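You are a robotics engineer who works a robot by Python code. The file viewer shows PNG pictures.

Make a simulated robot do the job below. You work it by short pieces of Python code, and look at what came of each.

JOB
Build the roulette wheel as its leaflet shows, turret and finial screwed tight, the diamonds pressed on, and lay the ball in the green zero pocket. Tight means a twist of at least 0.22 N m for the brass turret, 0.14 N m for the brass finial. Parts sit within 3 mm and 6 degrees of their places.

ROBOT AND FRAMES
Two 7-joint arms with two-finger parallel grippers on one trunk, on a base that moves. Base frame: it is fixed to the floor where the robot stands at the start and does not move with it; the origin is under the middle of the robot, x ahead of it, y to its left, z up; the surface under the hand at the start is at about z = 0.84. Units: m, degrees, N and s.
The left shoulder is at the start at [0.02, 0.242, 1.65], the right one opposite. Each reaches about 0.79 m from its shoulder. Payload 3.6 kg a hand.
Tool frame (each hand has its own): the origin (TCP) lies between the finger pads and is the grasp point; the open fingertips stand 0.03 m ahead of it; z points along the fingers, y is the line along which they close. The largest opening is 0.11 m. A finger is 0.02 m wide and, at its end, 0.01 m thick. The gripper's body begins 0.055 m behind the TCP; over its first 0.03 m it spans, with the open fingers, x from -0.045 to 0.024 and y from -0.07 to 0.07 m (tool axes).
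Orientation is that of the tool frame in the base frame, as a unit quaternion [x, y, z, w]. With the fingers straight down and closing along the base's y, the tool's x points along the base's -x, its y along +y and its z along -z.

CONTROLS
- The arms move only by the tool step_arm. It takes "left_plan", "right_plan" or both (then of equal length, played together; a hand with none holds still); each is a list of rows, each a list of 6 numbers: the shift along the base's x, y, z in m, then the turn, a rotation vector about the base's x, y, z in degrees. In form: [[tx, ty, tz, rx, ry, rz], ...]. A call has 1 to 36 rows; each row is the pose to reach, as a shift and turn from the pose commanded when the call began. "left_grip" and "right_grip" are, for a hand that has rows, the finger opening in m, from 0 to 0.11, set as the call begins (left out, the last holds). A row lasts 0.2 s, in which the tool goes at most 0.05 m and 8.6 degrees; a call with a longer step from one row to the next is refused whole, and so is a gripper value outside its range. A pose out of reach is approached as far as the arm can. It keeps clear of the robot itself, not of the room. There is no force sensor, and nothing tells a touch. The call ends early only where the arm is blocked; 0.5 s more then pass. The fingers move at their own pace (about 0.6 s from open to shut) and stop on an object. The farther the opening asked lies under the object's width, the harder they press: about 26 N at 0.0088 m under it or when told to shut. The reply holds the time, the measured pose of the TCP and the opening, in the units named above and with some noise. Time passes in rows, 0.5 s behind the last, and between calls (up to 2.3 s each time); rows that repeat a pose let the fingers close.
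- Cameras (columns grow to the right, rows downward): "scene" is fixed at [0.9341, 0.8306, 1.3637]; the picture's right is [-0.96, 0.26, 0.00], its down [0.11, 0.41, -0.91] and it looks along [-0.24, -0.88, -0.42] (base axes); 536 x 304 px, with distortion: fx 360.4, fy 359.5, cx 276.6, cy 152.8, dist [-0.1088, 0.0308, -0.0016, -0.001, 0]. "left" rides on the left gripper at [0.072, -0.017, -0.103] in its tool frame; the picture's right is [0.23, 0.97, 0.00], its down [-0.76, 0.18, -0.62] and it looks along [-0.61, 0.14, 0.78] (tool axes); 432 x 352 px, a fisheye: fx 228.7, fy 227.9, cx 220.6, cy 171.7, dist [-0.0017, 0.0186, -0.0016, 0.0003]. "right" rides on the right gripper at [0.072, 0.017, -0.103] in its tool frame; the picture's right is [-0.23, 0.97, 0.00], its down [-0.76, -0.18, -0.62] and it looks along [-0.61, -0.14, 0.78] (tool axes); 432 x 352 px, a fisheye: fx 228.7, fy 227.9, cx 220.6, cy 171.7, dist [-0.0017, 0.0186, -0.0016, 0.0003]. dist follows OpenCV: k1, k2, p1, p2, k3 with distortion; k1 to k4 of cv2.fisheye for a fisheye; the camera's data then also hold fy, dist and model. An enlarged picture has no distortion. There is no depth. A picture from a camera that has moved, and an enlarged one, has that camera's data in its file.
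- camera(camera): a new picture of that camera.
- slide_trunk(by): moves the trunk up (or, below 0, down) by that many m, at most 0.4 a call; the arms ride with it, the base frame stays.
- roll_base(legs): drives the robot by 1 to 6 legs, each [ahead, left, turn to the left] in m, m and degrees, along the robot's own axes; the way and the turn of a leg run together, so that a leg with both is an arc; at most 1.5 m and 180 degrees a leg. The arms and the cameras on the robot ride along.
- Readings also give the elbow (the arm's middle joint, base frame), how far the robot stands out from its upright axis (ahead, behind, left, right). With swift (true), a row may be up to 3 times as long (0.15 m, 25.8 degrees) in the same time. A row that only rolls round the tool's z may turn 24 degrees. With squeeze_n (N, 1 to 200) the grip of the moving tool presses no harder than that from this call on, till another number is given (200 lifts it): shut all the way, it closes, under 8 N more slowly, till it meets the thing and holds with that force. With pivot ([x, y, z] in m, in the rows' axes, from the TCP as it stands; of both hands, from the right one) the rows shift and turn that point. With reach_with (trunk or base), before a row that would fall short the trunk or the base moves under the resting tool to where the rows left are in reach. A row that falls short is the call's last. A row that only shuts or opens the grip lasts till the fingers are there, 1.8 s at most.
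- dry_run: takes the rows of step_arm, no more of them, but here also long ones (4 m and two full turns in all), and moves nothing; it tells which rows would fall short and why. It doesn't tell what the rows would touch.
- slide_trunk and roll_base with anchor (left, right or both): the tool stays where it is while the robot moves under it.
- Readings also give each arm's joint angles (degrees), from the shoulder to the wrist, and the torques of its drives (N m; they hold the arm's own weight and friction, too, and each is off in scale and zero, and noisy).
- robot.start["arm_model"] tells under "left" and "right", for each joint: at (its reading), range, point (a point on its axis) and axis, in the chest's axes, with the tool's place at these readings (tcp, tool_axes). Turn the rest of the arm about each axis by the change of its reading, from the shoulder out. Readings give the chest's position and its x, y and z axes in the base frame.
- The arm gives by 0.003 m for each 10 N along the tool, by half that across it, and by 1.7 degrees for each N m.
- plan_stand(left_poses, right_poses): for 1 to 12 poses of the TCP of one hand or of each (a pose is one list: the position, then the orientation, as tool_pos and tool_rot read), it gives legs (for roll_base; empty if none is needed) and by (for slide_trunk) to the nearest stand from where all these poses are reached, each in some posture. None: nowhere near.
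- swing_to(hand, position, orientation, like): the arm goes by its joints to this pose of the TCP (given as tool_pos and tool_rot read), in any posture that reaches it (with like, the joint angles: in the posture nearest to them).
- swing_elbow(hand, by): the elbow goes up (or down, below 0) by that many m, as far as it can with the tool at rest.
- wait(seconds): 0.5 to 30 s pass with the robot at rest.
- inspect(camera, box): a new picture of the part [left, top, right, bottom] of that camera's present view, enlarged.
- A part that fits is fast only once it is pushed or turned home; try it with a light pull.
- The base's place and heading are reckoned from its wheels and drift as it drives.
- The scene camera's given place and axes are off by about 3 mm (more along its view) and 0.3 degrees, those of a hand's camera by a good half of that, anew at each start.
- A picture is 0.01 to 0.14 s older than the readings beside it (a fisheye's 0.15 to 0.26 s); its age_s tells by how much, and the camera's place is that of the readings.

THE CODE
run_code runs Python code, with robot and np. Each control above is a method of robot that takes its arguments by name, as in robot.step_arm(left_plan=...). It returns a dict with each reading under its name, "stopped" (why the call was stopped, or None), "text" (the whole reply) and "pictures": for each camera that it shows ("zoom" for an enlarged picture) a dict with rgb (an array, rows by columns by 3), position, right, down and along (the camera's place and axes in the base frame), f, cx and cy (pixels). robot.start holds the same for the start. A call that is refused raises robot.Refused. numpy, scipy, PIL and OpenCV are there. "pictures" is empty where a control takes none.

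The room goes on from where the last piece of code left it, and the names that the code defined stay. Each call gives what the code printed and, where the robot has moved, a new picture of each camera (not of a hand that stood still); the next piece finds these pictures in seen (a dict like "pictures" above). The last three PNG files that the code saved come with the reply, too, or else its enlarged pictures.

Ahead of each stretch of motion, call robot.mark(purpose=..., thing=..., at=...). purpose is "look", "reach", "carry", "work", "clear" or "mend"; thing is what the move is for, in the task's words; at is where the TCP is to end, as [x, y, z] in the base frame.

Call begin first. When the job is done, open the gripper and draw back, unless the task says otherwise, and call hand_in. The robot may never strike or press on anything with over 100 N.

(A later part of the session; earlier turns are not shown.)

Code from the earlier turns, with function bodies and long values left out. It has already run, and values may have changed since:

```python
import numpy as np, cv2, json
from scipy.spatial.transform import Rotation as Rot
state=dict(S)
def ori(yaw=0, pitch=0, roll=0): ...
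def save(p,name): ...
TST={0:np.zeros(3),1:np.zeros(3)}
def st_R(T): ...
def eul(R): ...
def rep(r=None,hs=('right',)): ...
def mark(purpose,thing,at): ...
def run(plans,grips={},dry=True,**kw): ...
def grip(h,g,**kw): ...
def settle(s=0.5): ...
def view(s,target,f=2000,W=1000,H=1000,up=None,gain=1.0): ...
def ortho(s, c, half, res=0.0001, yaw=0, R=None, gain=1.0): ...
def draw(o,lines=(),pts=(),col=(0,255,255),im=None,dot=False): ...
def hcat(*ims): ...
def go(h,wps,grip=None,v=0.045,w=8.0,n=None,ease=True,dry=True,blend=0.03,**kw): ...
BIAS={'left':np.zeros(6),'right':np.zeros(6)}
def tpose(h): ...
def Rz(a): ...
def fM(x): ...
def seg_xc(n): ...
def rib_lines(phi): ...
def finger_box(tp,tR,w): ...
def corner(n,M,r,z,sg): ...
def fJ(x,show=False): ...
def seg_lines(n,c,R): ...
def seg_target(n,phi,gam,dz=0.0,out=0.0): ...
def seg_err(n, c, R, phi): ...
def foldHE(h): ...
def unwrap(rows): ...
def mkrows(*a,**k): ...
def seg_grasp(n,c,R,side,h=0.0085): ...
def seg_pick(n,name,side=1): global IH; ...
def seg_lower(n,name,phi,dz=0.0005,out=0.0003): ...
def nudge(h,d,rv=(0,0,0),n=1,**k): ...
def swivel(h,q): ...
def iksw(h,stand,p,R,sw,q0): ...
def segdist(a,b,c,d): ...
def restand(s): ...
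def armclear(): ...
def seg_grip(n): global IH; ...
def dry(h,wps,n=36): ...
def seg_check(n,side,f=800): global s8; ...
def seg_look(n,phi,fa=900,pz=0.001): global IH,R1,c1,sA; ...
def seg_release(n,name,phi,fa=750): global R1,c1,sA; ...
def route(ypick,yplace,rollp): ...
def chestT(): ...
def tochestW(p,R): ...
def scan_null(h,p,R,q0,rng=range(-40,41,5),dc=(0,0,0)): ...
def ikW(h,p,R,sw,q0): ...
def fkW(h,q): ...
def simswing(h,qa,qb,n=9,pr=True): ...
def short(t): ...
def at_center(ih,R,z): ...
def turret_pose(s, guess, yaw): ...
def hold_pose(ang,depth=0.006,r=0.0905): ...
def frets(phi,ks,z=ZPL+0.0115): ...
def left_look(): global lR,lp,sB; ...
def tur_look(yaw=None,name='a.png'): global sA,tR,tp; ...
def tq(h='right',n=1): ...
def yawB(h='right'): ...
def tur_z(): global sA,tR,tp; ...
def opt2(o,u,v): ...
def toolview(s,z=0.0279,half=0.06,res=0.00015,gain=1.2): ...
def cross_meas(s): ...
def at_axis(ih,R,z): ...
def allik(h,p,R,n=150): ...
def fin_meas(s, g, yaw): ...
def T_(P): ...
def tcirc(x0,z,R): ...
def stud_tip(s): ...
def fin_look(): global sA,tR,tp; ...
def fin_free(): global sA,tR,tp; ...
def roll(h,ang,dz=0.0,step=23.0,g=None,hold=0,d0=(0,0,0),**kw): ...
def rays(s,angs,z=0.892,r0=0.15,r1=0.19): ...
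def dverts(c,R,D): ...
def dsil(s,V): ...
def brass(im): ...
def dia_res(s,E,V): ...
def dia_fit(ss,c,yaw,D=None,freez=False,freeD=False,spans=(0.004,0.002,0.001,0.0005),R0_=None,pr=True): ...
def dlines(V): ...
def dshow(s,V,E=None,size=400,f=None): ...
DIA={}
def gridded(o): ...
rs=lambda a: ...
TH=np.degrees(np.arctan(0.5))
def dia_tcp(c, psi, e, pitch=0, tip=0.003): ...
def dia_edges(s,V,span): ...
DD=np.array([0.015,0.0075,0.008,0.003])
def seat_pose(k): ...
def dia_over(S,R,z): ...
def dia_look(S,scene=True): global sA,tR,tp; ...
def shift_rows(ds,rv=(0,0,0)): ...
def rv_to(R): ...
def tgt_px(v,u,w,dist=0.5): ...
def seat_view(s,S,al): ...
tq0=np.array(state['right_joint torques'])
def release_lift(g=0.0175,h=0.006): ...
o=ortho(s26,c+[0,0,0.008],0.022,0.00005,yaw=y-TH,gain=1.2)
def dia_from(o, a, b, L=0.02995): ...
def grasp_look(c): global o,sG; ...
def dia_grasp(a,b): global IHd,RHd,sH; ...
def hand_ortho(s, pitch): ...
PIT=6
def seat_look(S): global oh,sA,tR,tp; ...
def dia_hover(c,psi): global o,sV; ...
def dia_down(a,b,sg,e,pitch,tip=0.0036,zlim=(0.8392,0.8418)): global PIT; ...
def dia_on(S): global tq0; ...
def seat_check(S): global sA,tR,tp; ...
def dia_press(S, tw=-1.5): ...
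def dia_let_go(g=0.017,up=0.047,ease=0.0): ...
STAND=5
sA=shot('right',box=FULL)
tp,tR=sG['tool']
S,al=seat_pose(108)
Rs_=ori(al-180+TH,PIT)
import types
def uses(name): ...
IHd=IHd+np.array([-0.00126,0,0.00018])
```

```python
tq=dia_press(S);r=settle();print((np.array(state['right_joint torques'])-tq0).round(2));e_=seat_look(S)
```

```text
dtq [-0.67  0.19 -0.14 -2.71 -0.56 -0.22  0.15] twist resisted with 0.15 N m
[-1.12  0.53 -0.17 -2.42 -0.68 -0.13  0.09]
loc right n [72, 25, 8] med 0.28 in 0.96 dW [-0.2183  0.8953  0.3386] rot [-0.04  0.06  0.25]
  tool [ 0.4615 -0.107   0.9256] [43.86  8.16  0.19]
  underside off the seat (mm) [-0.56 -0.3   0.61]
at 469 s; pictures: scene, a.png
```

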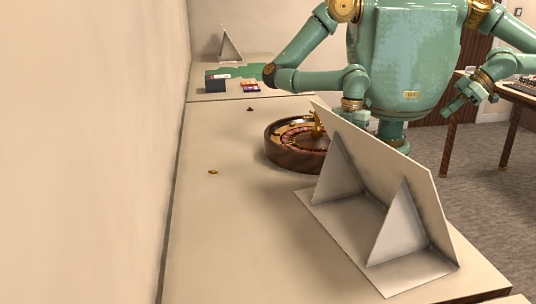

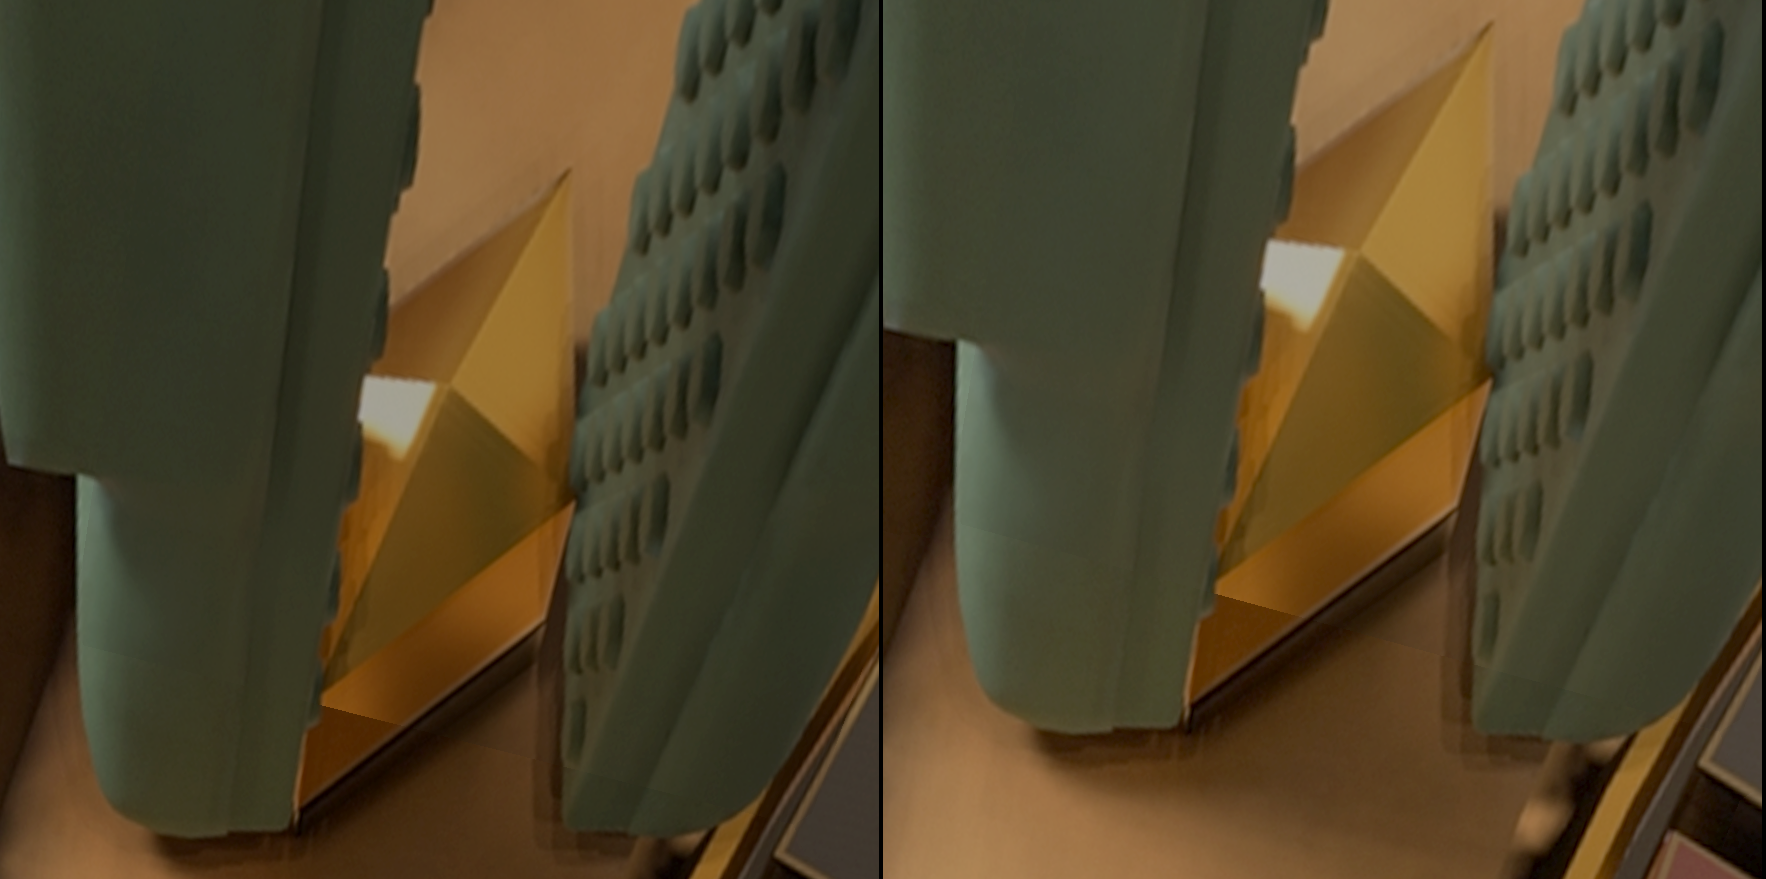

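```python
sPrev=sA
piv=st_R(TST[STAND]).T@(tR.apply(IHd))
run({'right':[[0,0,0,0,0,-1.3]]},dry=False,pivot=[float(x) for x in piv]);print((np.array(state['right_joint torques'])-tq0).round(2))
e_=seat_look(S)
a_=ortho(sPrev,S+[0,0,0.008],0.022,0.00005,yaw=eul(Rs_)[0],gain=1.5)['rgb'];b_=ortho(sA,S+[0,0,0.008],0.022,0.00005,yaw=eul(Rs_)[0],gain=1.5)['rgb']
save(hcat(a_,b_),'b.png')
```

```text
[-0.89  0.11 -0.34 -2.75 -0.52 -0.16  0.18]
loc right n [70, 25, 8] med 0.32 in 0.97 dW [1.1005 1.0689 0.8462] rot [-0.07  0.12  1.18]
  tool [ 0.4615 -0.107   0.9257] [43.71  8.14  0.23]
  underside off the seat (mm) [-0.57 -0.3   0.69]
at 469 s; pictures: scene, a.png, b.png
```

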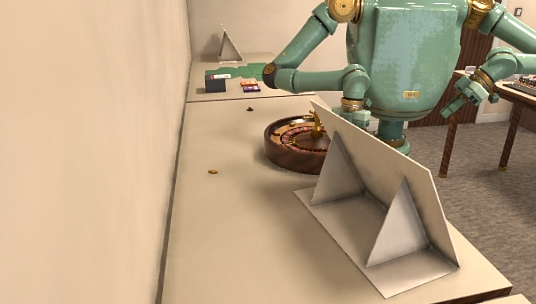

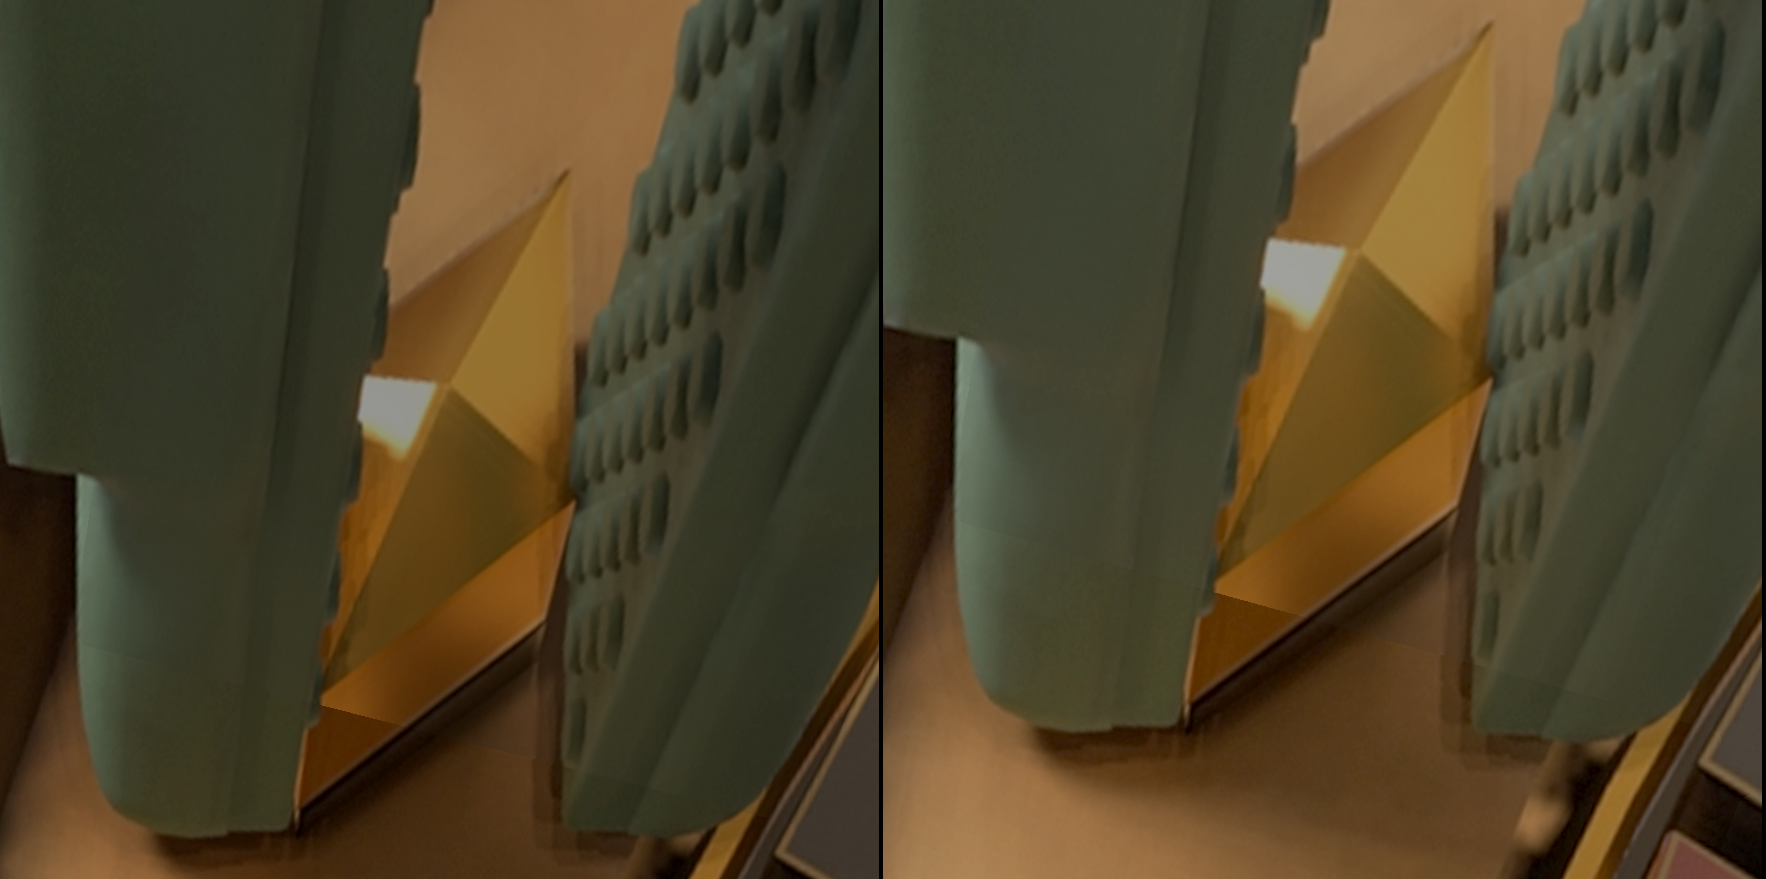

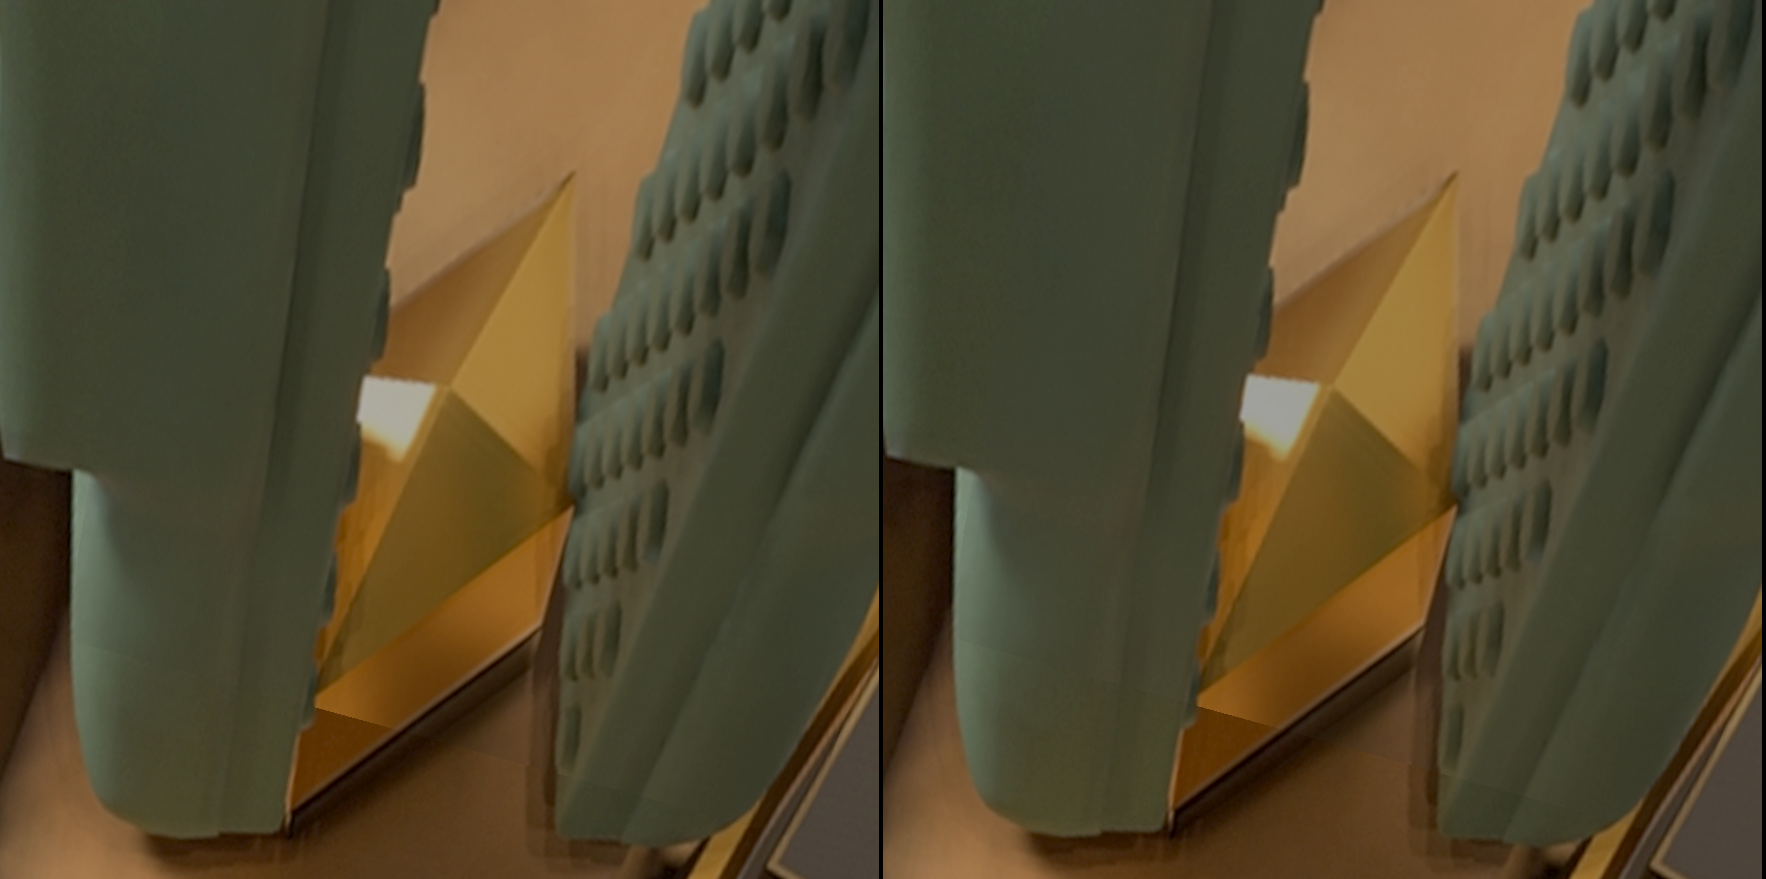

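```python
r=settle();print((np.array(state['right_joint torques'])-tq0).round(2),state['right_gripper_width'])
e_=seat_look(S)
b_=ortho(sA,S+[0,0,0.008],0.022,0.00005,yaw=eul(Rs_)[0],gain=1.5)['rgb']
save(hcat(a_,b_),'a.png')
```

```text
[-1.26  0.32 -0.32 -2.45 -0.58 -0.06  0.17] 0.0128
loc right n [68, 24, 9] med 0.36 in 0.96 dW [0.3164 2.5909 0.6732] rot [-0.05  0.11  0.19]
  tool [ 0.4615 -0.1068  0.9256] [42.68  8.18  0.23]
  underside off the seat (mm) [-0.43 -0.19  0.58]
at 469 s; pictures: scene, a.png
```

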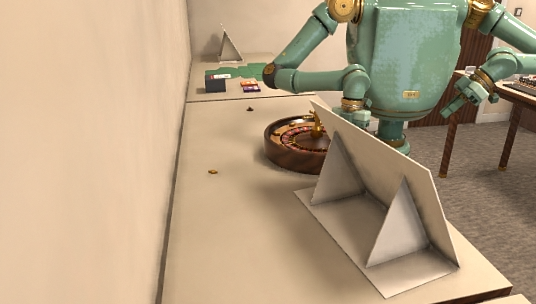

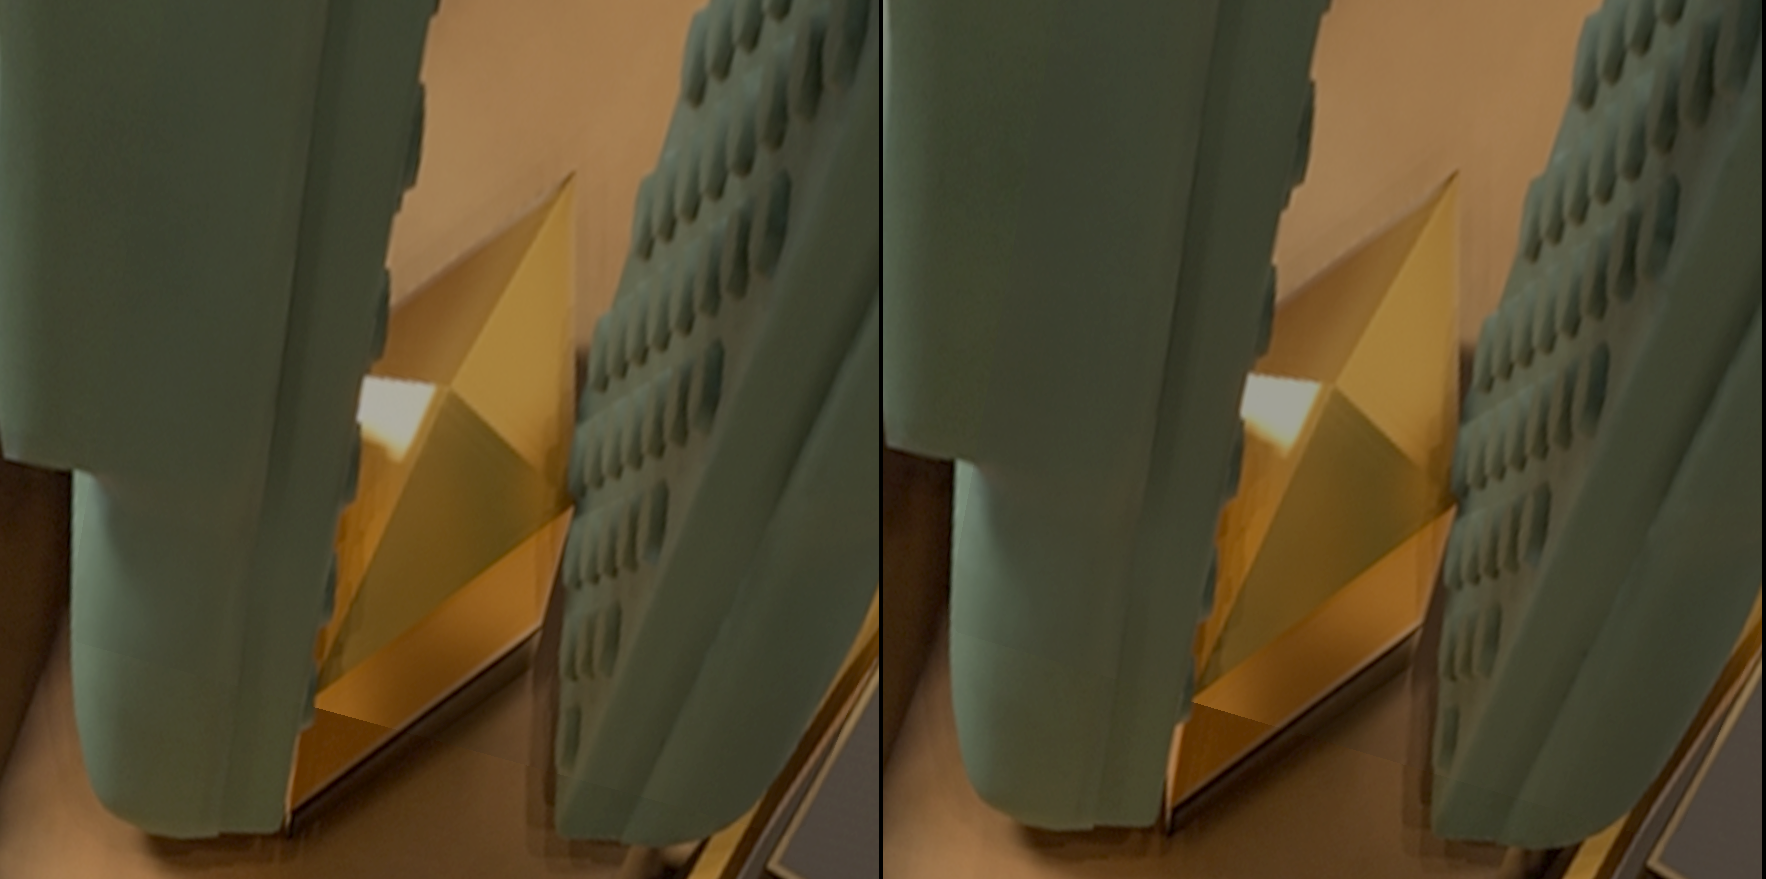

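```python
dia_let_go(up=0.05,ease=0.0006);save(seat_check(S),'b.png');print(DIA)
```

```text
loc right n [129, 60, 10] med 0.36 in 0.99 dW [-0.4847  2.003  -0.3744] rot [-0.1  -0.03  0.1 ]
  tool [ 0.4623 -0.106   0.9719] [42.16  7.97 -0.07]
{'d1': (array([ 0.9151, -0.4803,  0.841 ]), np.float64(15.389701247045792)), 'd2': (array([ 0.7733, -0.4754,  0.841 ]), np.float64(21.98399716047791)), 'd3': (array([ 0.9277, -0.2001,  0.841 ]), np.float64(-60.2298819262006)), 'd4': (array([ 0.8753, -0.1691,  0.841 ]), np.float64(-23.53200396951662)), 'd5': (array([ 0.5733, -0.8352,  0.841 ]), np.float64(60.17415594945522)), 'd6': (array([ 0.3357, -0.4436,  0.841 ]), np.float64(1.5443532457109324)), 'd7': (array([ 0.425 , -0.4567,  0.841 ]), np.float64(30.97442289426063)), 'd8': (array([ 0.4887, -0.4638,  0.841 ]), np.float64(-44.7655794020257))}
at 472 s; pictures: scene, right, b.png
```

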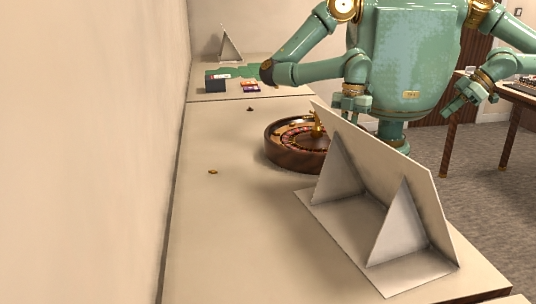

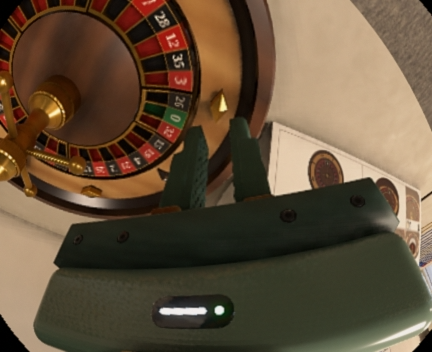

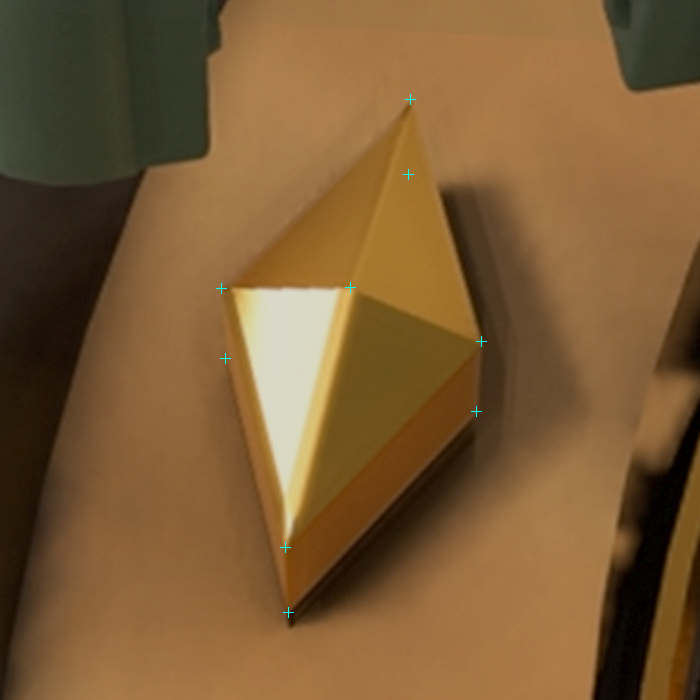

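```python
BIAS['right']=np.zeros(6)
c4=np.array([0.8745,-0.1700,0.841]);psi4=3.1
g,Rg=dia_tcp(c4,psi4,0.002,0,0.0036);mark('reach','diamond',g)
wps=[(np.array([0.56,-0.115,0.982]),ori(33,6)),(np.array([0.70,-0.135,0.974]),ori(20,3)),(g+[-0.02,0.003,0.06],ori(5,0)),(g+[0,0,0.04],Rg)]
go('right',wps,grip=0.025,v=0.045,blend=0.025);dia_hover(c4,psi4)
```

```text
t=475.4 
  right [ 0.8717 -0.17    0.9135] [ 2.7  -0.03 -0.  ] w=0.0251 j [2, 66, -2, 64, 97, -92, 79] elb [ 0.69  -0.382  1.178] tq [6.06, 15.24, 5.48, 1.85, -0.12, -0.06, 0.07]
at 475 s; pictures: scene, right, a.png
```

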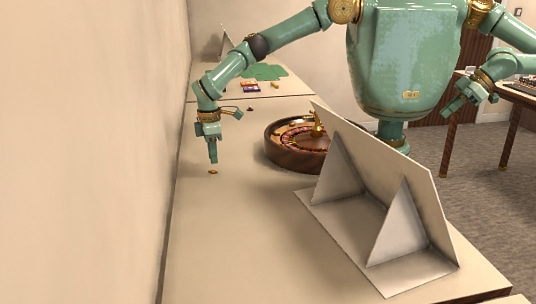

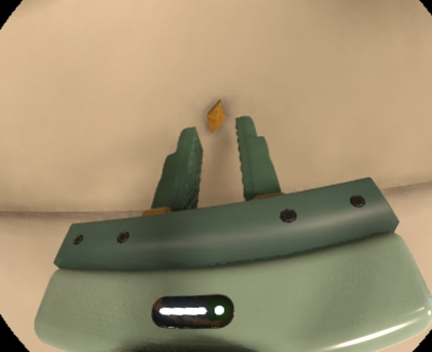

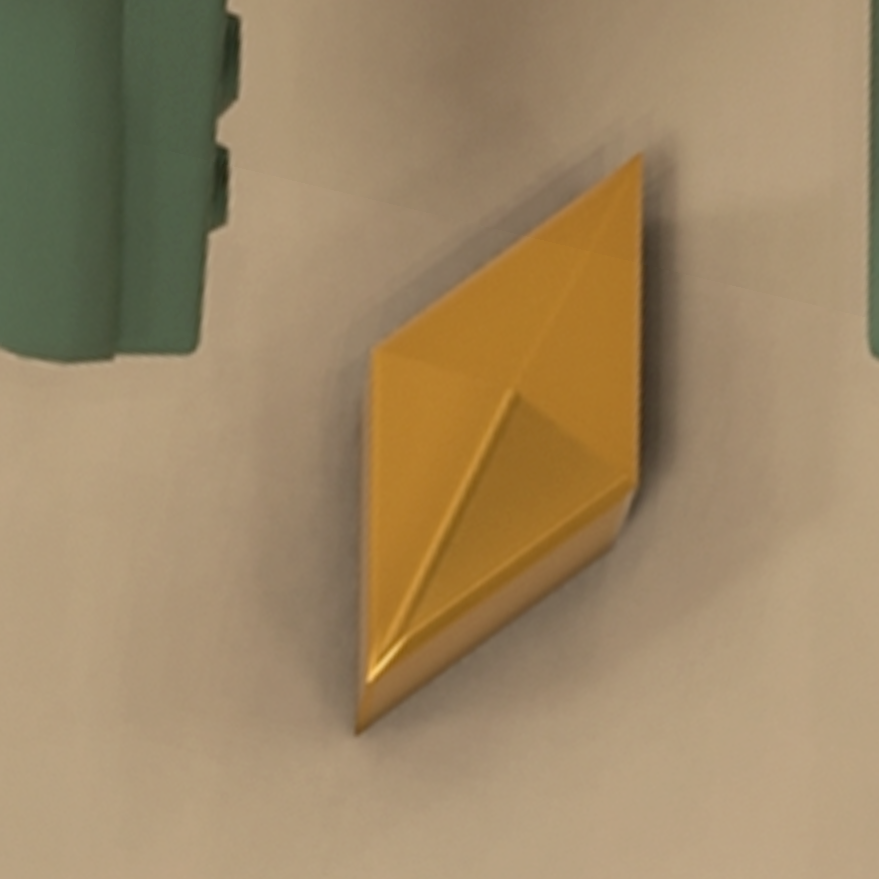

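```python
c,y=dia_down((643,152),(366,688),+1,0.002,0,tip=0.0033)
```

```text
diamond [ 0.875  -0.1731  0.8413] yaw -24.23
t=477.0 
  right [ 0.8749 -0.1745  0.8751] [ 2.85 -0.04  0.09] w=0.0251 j [7, 61, -5, 57, 92, -88, 73] elb [ 0.678 -0.367  1.156] tq [6.25, 15.11, 5.16, 1.94, -0.08, -0.08, 0.09]
at 477 s; pictures: scene, right, a.png
```

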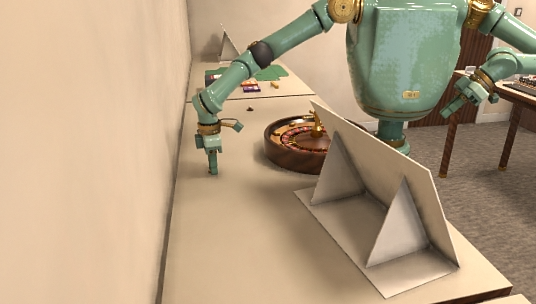

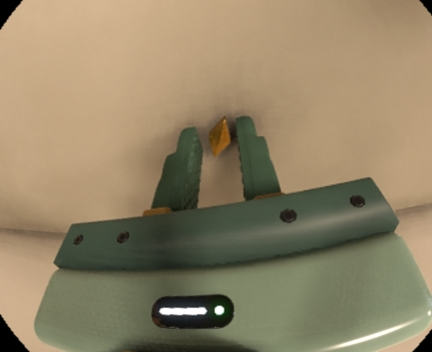

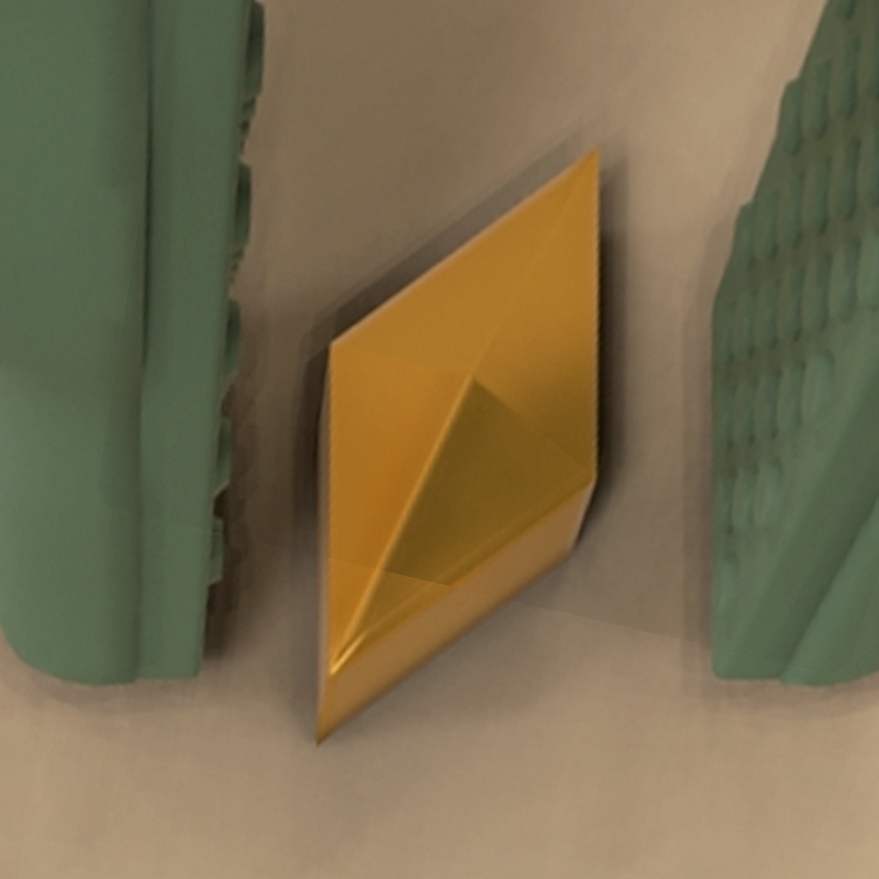

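```python
c,y=dia_from(o,(599,149),(328,683));tp,tR=sG['tool'];ih=tR.inv().apply(c-tp);print((ih*1000).round(2),(tp+tR.apply([0,0,0.0298])-c)[2]*1000)
S,al=seat_pose(63);print(S,al,al+TH)
Rs_=ori(al+TH,PIT);IHd=np.array([ih[0],0.0002,ih[2]]);gs=dia_over(S,Rs_,0);print(gs,eul(Rs_))
pa,Ra=tpose('right')
wps=[(pa+[-0.003,0.001,0.03],Ra),(np.array([0.83,-0.165,0.945]),ori(15,0)),(np.array([0.70,-0.135,0.974]),ori(60,0)),(gs+[0.004,0,0.047],Rs_),(gs+[0,0,0.016],Rs_)]
print(dry('right',wps))
```

```text
diamond [ 0.8762 -0.1742  0.8414] yaw -24.06
[-1.42  0.2  33.75] 3.9459898439162533
[ 0.5776 -0.1075  0.892 ] 63.27 89.83505117707799
[ 0.5778 -0.1089  0.9258] [89.84 -0.    0.  ]
every row is in reach
at 477 s; pictures: scene
```

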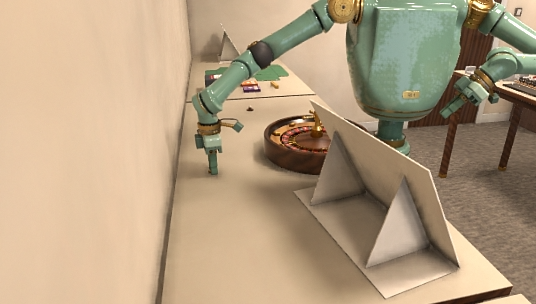

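```python
grip('right',0.0);print('w',state['right_gripper_width']);assert 0.009<state['right_gripper_width']<0.015
mark('carry','diamond',gs)
go('right',wps,v=0.04,blend=0.012);r=settle();rep(r);e_=seat_look(S)
```

```text
w 0.0127
t=482.2 
  right [ 0.5758 -0.1082  0.9411] [89.61 -0.13 -0.1 ] w=0.0127 j [3, 61, -20, 122, 90, -109, 60] elb [ 0.671 -0.378  1.151] tq [6.37, 9.06, 5.36, 3.13, -0.1, -0.08, 0.07]
loc right n [96, 62, 7] med 0.24 in 0.93 dW [-0.364   2.5545  0.4166] rot [ 0.06 -0.05  0.  ]
  tool [ 0.5755 -0.1055  0.9416] [89.62 -0.06 -0.15]
  underside off the seat (mm) [-2.19  3.34 15.79]
at 482 s; pictures: scene, right, a.png
```

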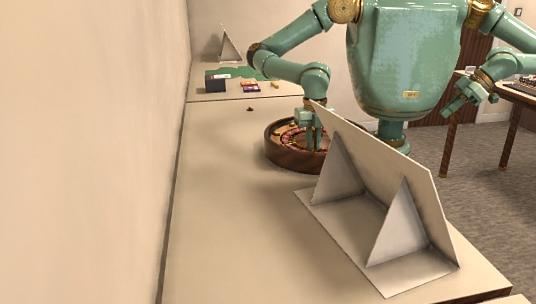

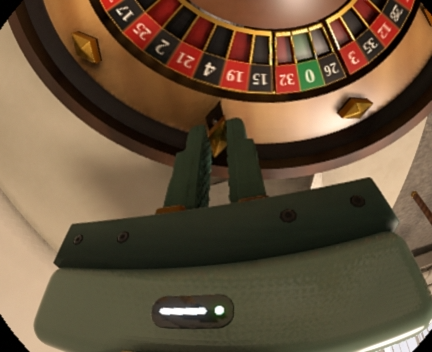

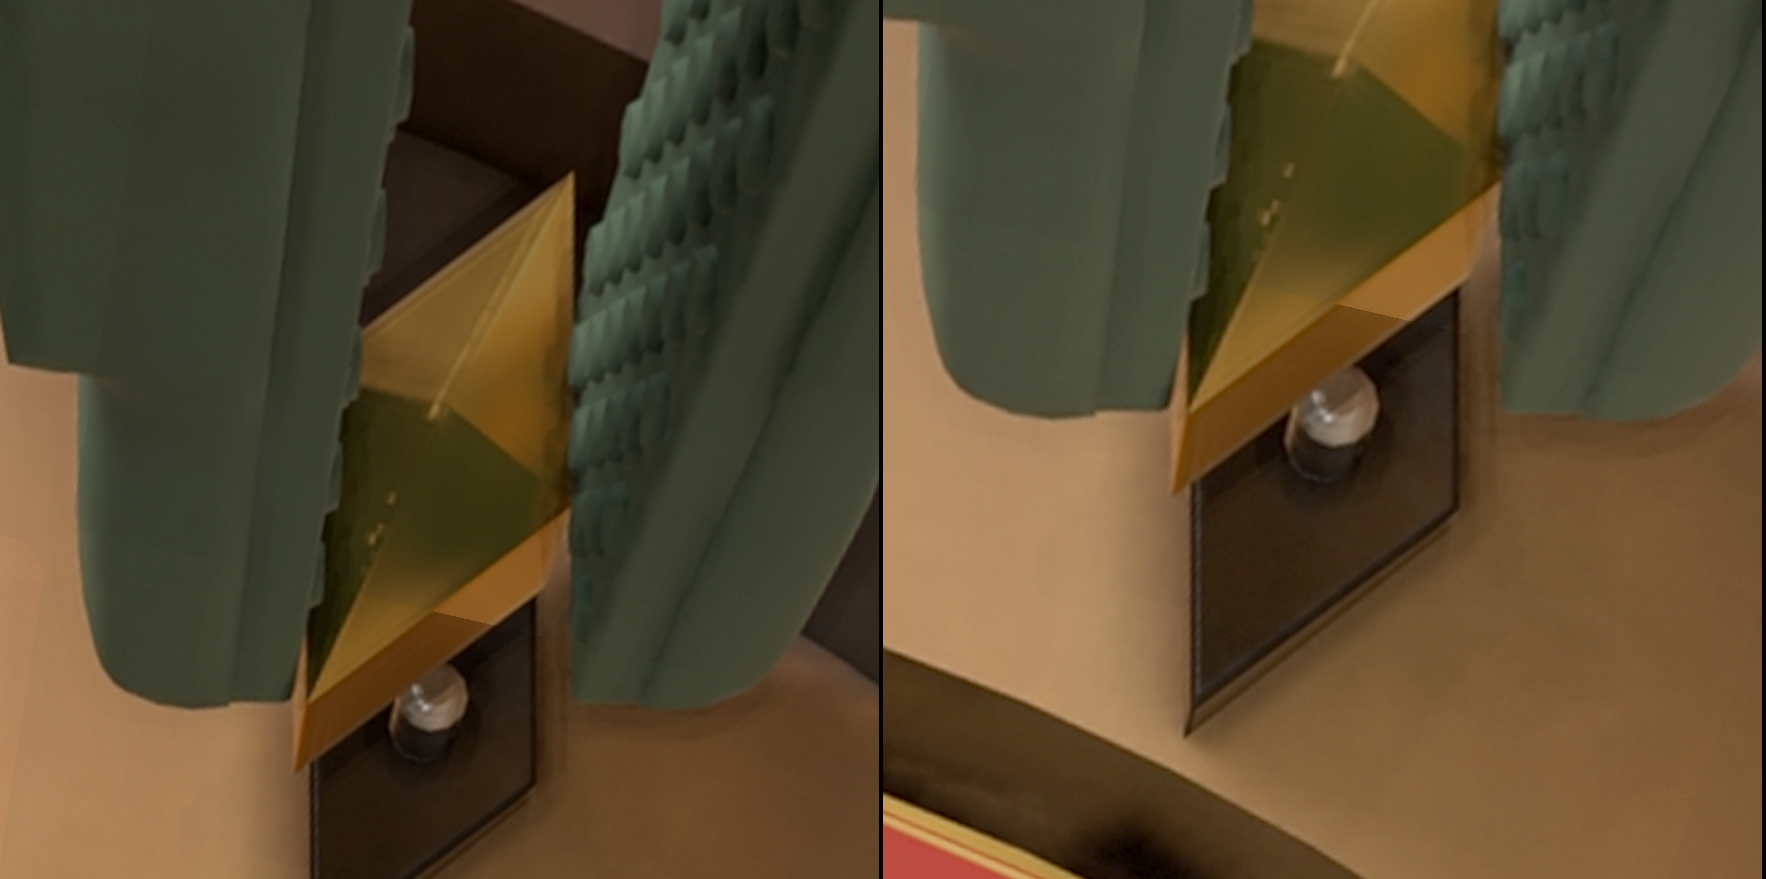

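```python
sZ=sA
e_=dia_on(S)
```

```text
dtq [ 0.19 -0.7  -0.06 -0.43 -0.24  0.15  0.02]
loc right n [87, 52, 4] med 0.27 in 0.96 dW [-0.6462  2.0383  0.0886] rot [-0.02  0.1  -0.13]
  tool [ 0.578  -0.1101  0.9276] [89.42 -0.08 -0.15]
  underside off the seat (mm) [ 0.25 -1.25  1.83]
at 484 s; pictures: scene, right, a.png
```

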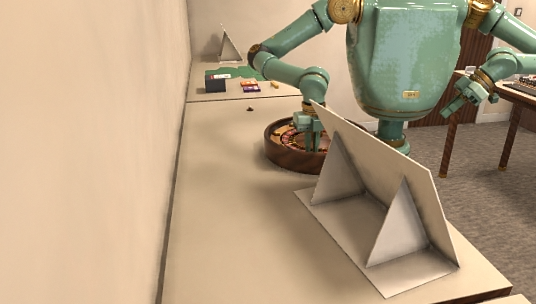

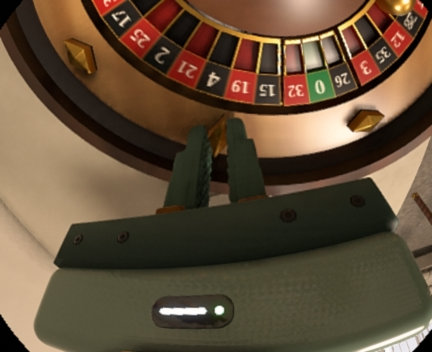

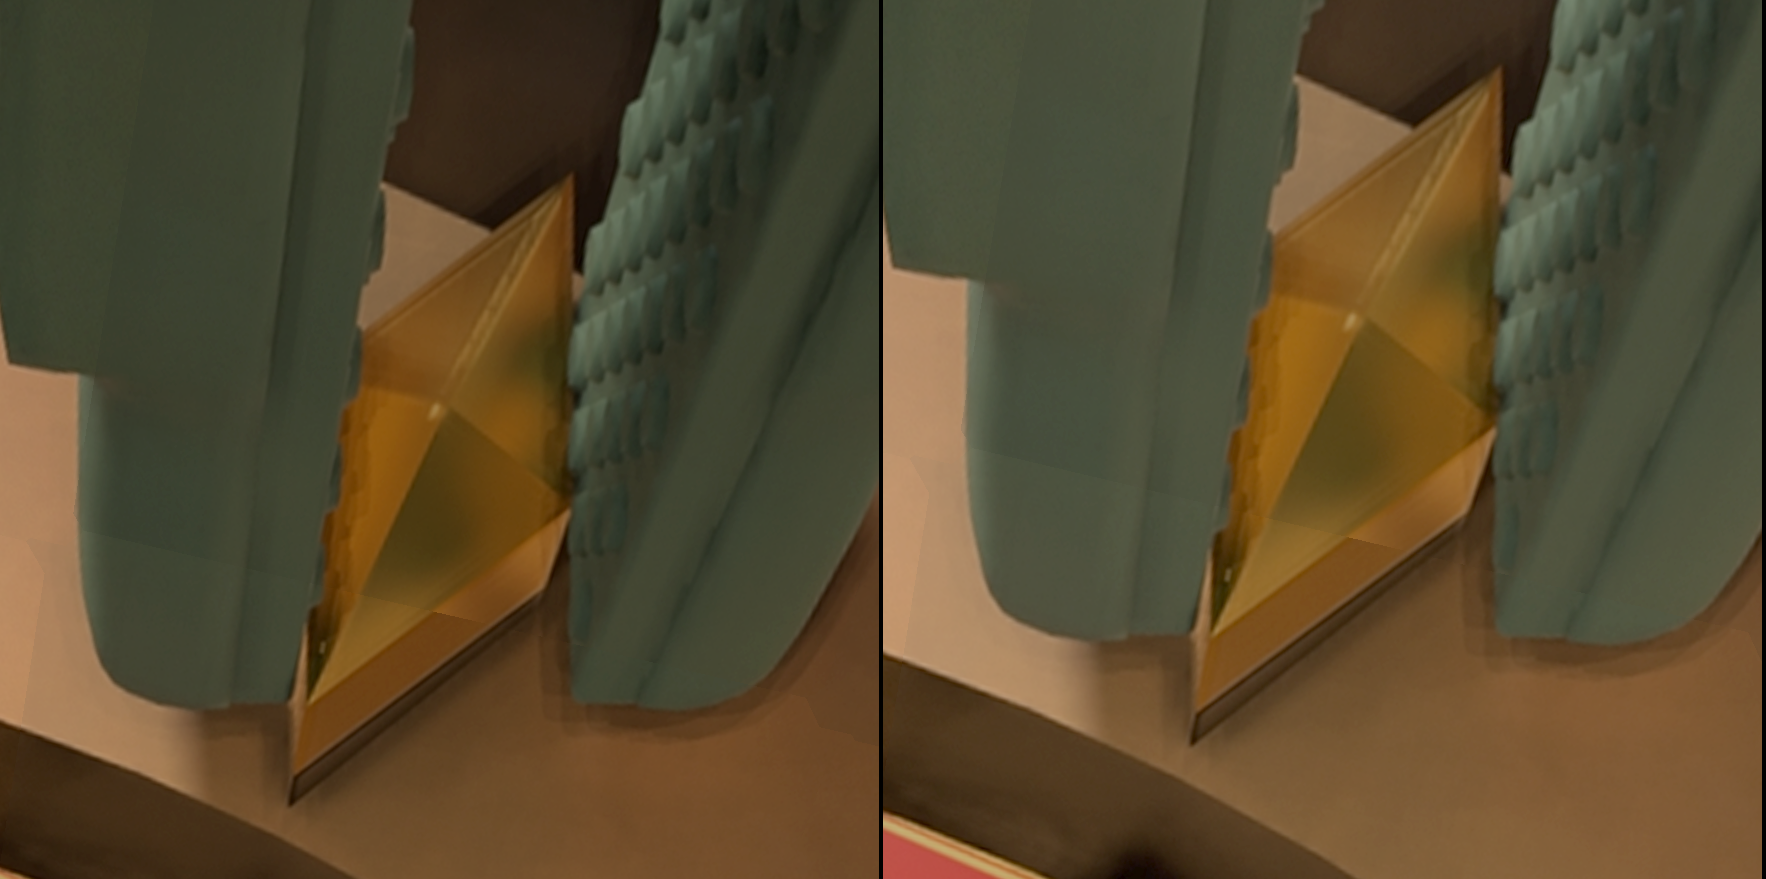

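```python
def dia_press2(S,dxy=(0,0),tw=-2.3,extra=0.0):
    rows=shift_rows([[dxy[0],dxy[1],z-extra] for z in(-0.0035,-0.0073,-0.0073,-0.0055,-0.004)])
    piv=st_R(TST[STAND]).T@(tR.apply(IHd));rows.append(rows[-1][:3]+[0,0,float(tw)])
    run({'right':rows},dry=False,pivot=[float(x) for x in piv]);dq=np.array(state['right_joint torques'])-tq0;print('  dtq',dq.round(2));return dq[6]
sPrev=sA
dia_press2(S,(-0.0001,0.0007),extra=0.0004);r=settle();print((np.array(state['right_joint torques'])-tq0).round(2));e_=seat_look(S)
```

```text
dtq [-0.25 -1.84 -1.17 -1.4  -0.35  0.53  0.19]
[-0.61 -2.28 -0.91 -1.22 -0.38  0.44  0.15]
loc right n [83, 52, 4] med 0.26 in 0.96 dW [0.4282 2.3111 0.9127] rot [0.15 0.01 0.03]
  tool [ 0.5777 -0.1093  0.9258] [88.16 -0.18 -0.19]
  underside off the seat (mm) [ 0.01 -0.48  0.05]
at 486 s; pictures: scene, a.png
```

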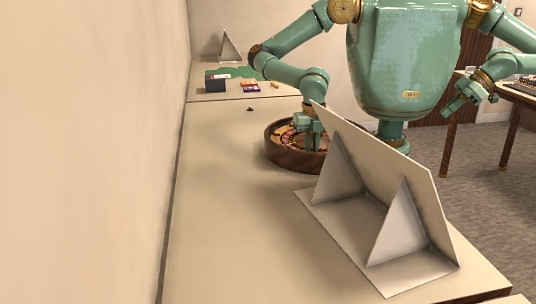

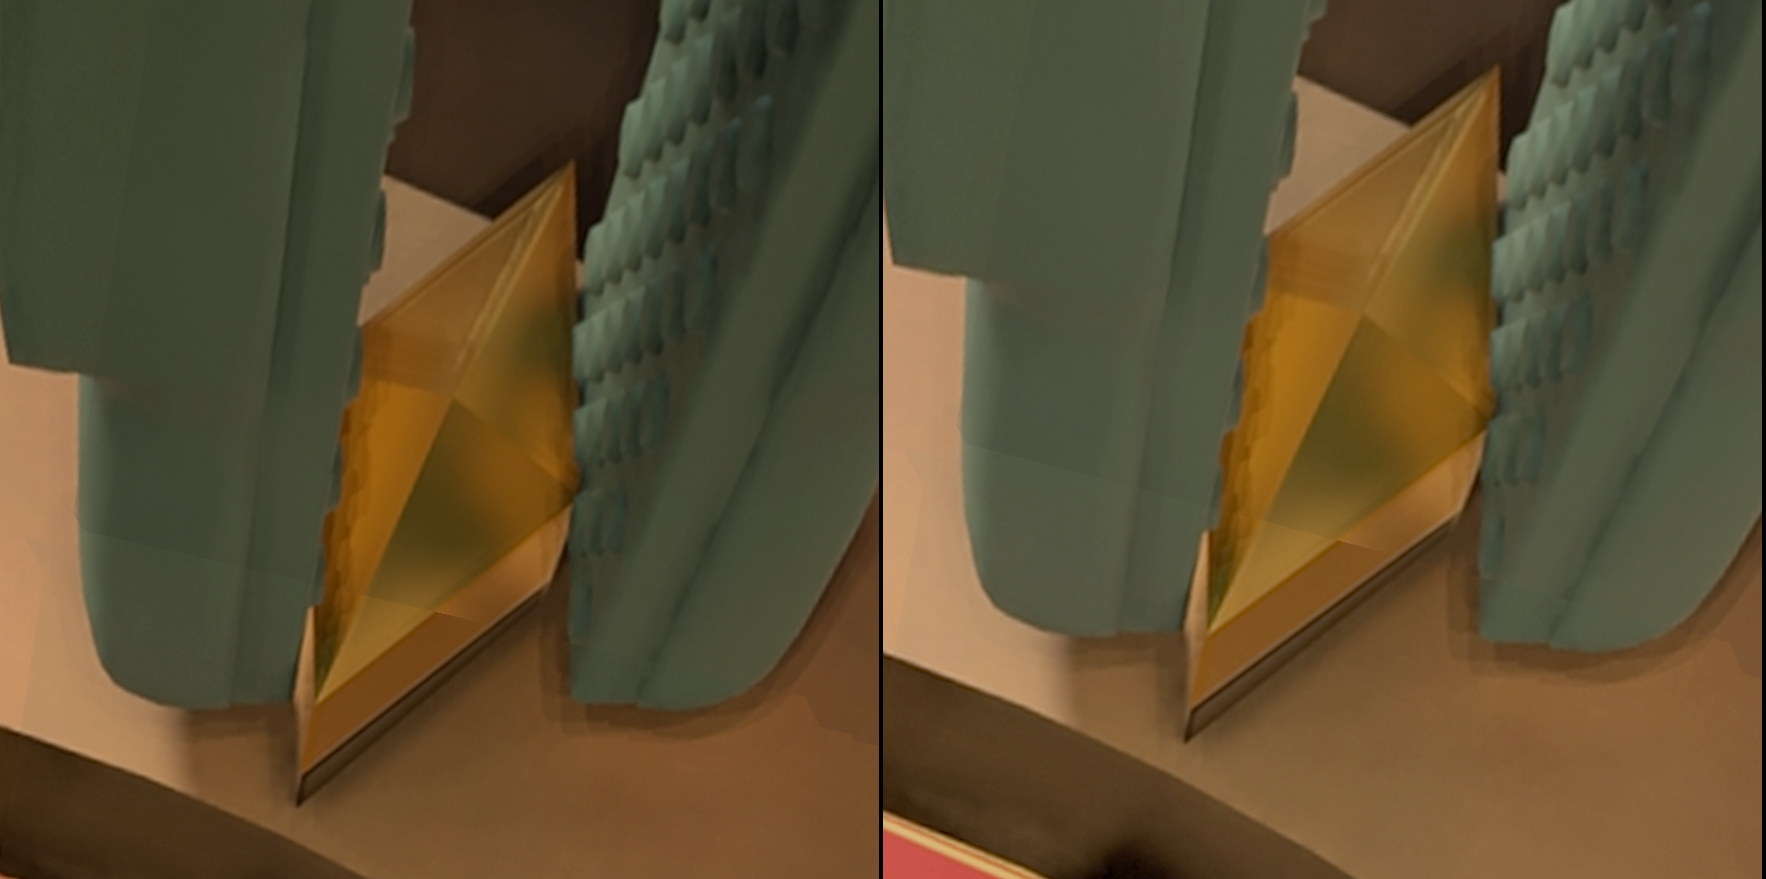

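```python
dia_let_go(up=0.05,ease=0.0006);save(seat_check(S),'b.png');sZ2=sA
S18,al18=seat_pose(18)
V=dverts(S18,Rz(al18),DD);v=view(sA,S18+[0,0,0.004],3800,700,700,gain=1.3);save(hcat(v['rgb'],draw(v,[],list(V),(0,255,255),dot=1)),'a.png')
print(dia_press.__code__.co_filename,dia_press2.__code__.co_filename)
```

```text
loc right n [104, 64, 6] med 0.31 in 0.93 dW [-0.9035  2.3195 -0.3351] rot [ 0.12 -0.   -0.02]
  tool [ 0.578  -0.1093  0.972 ] [87.52  0.09  0.06]
code177 code205
at 489 s; pictures: scene, right, b.png, a.png
```

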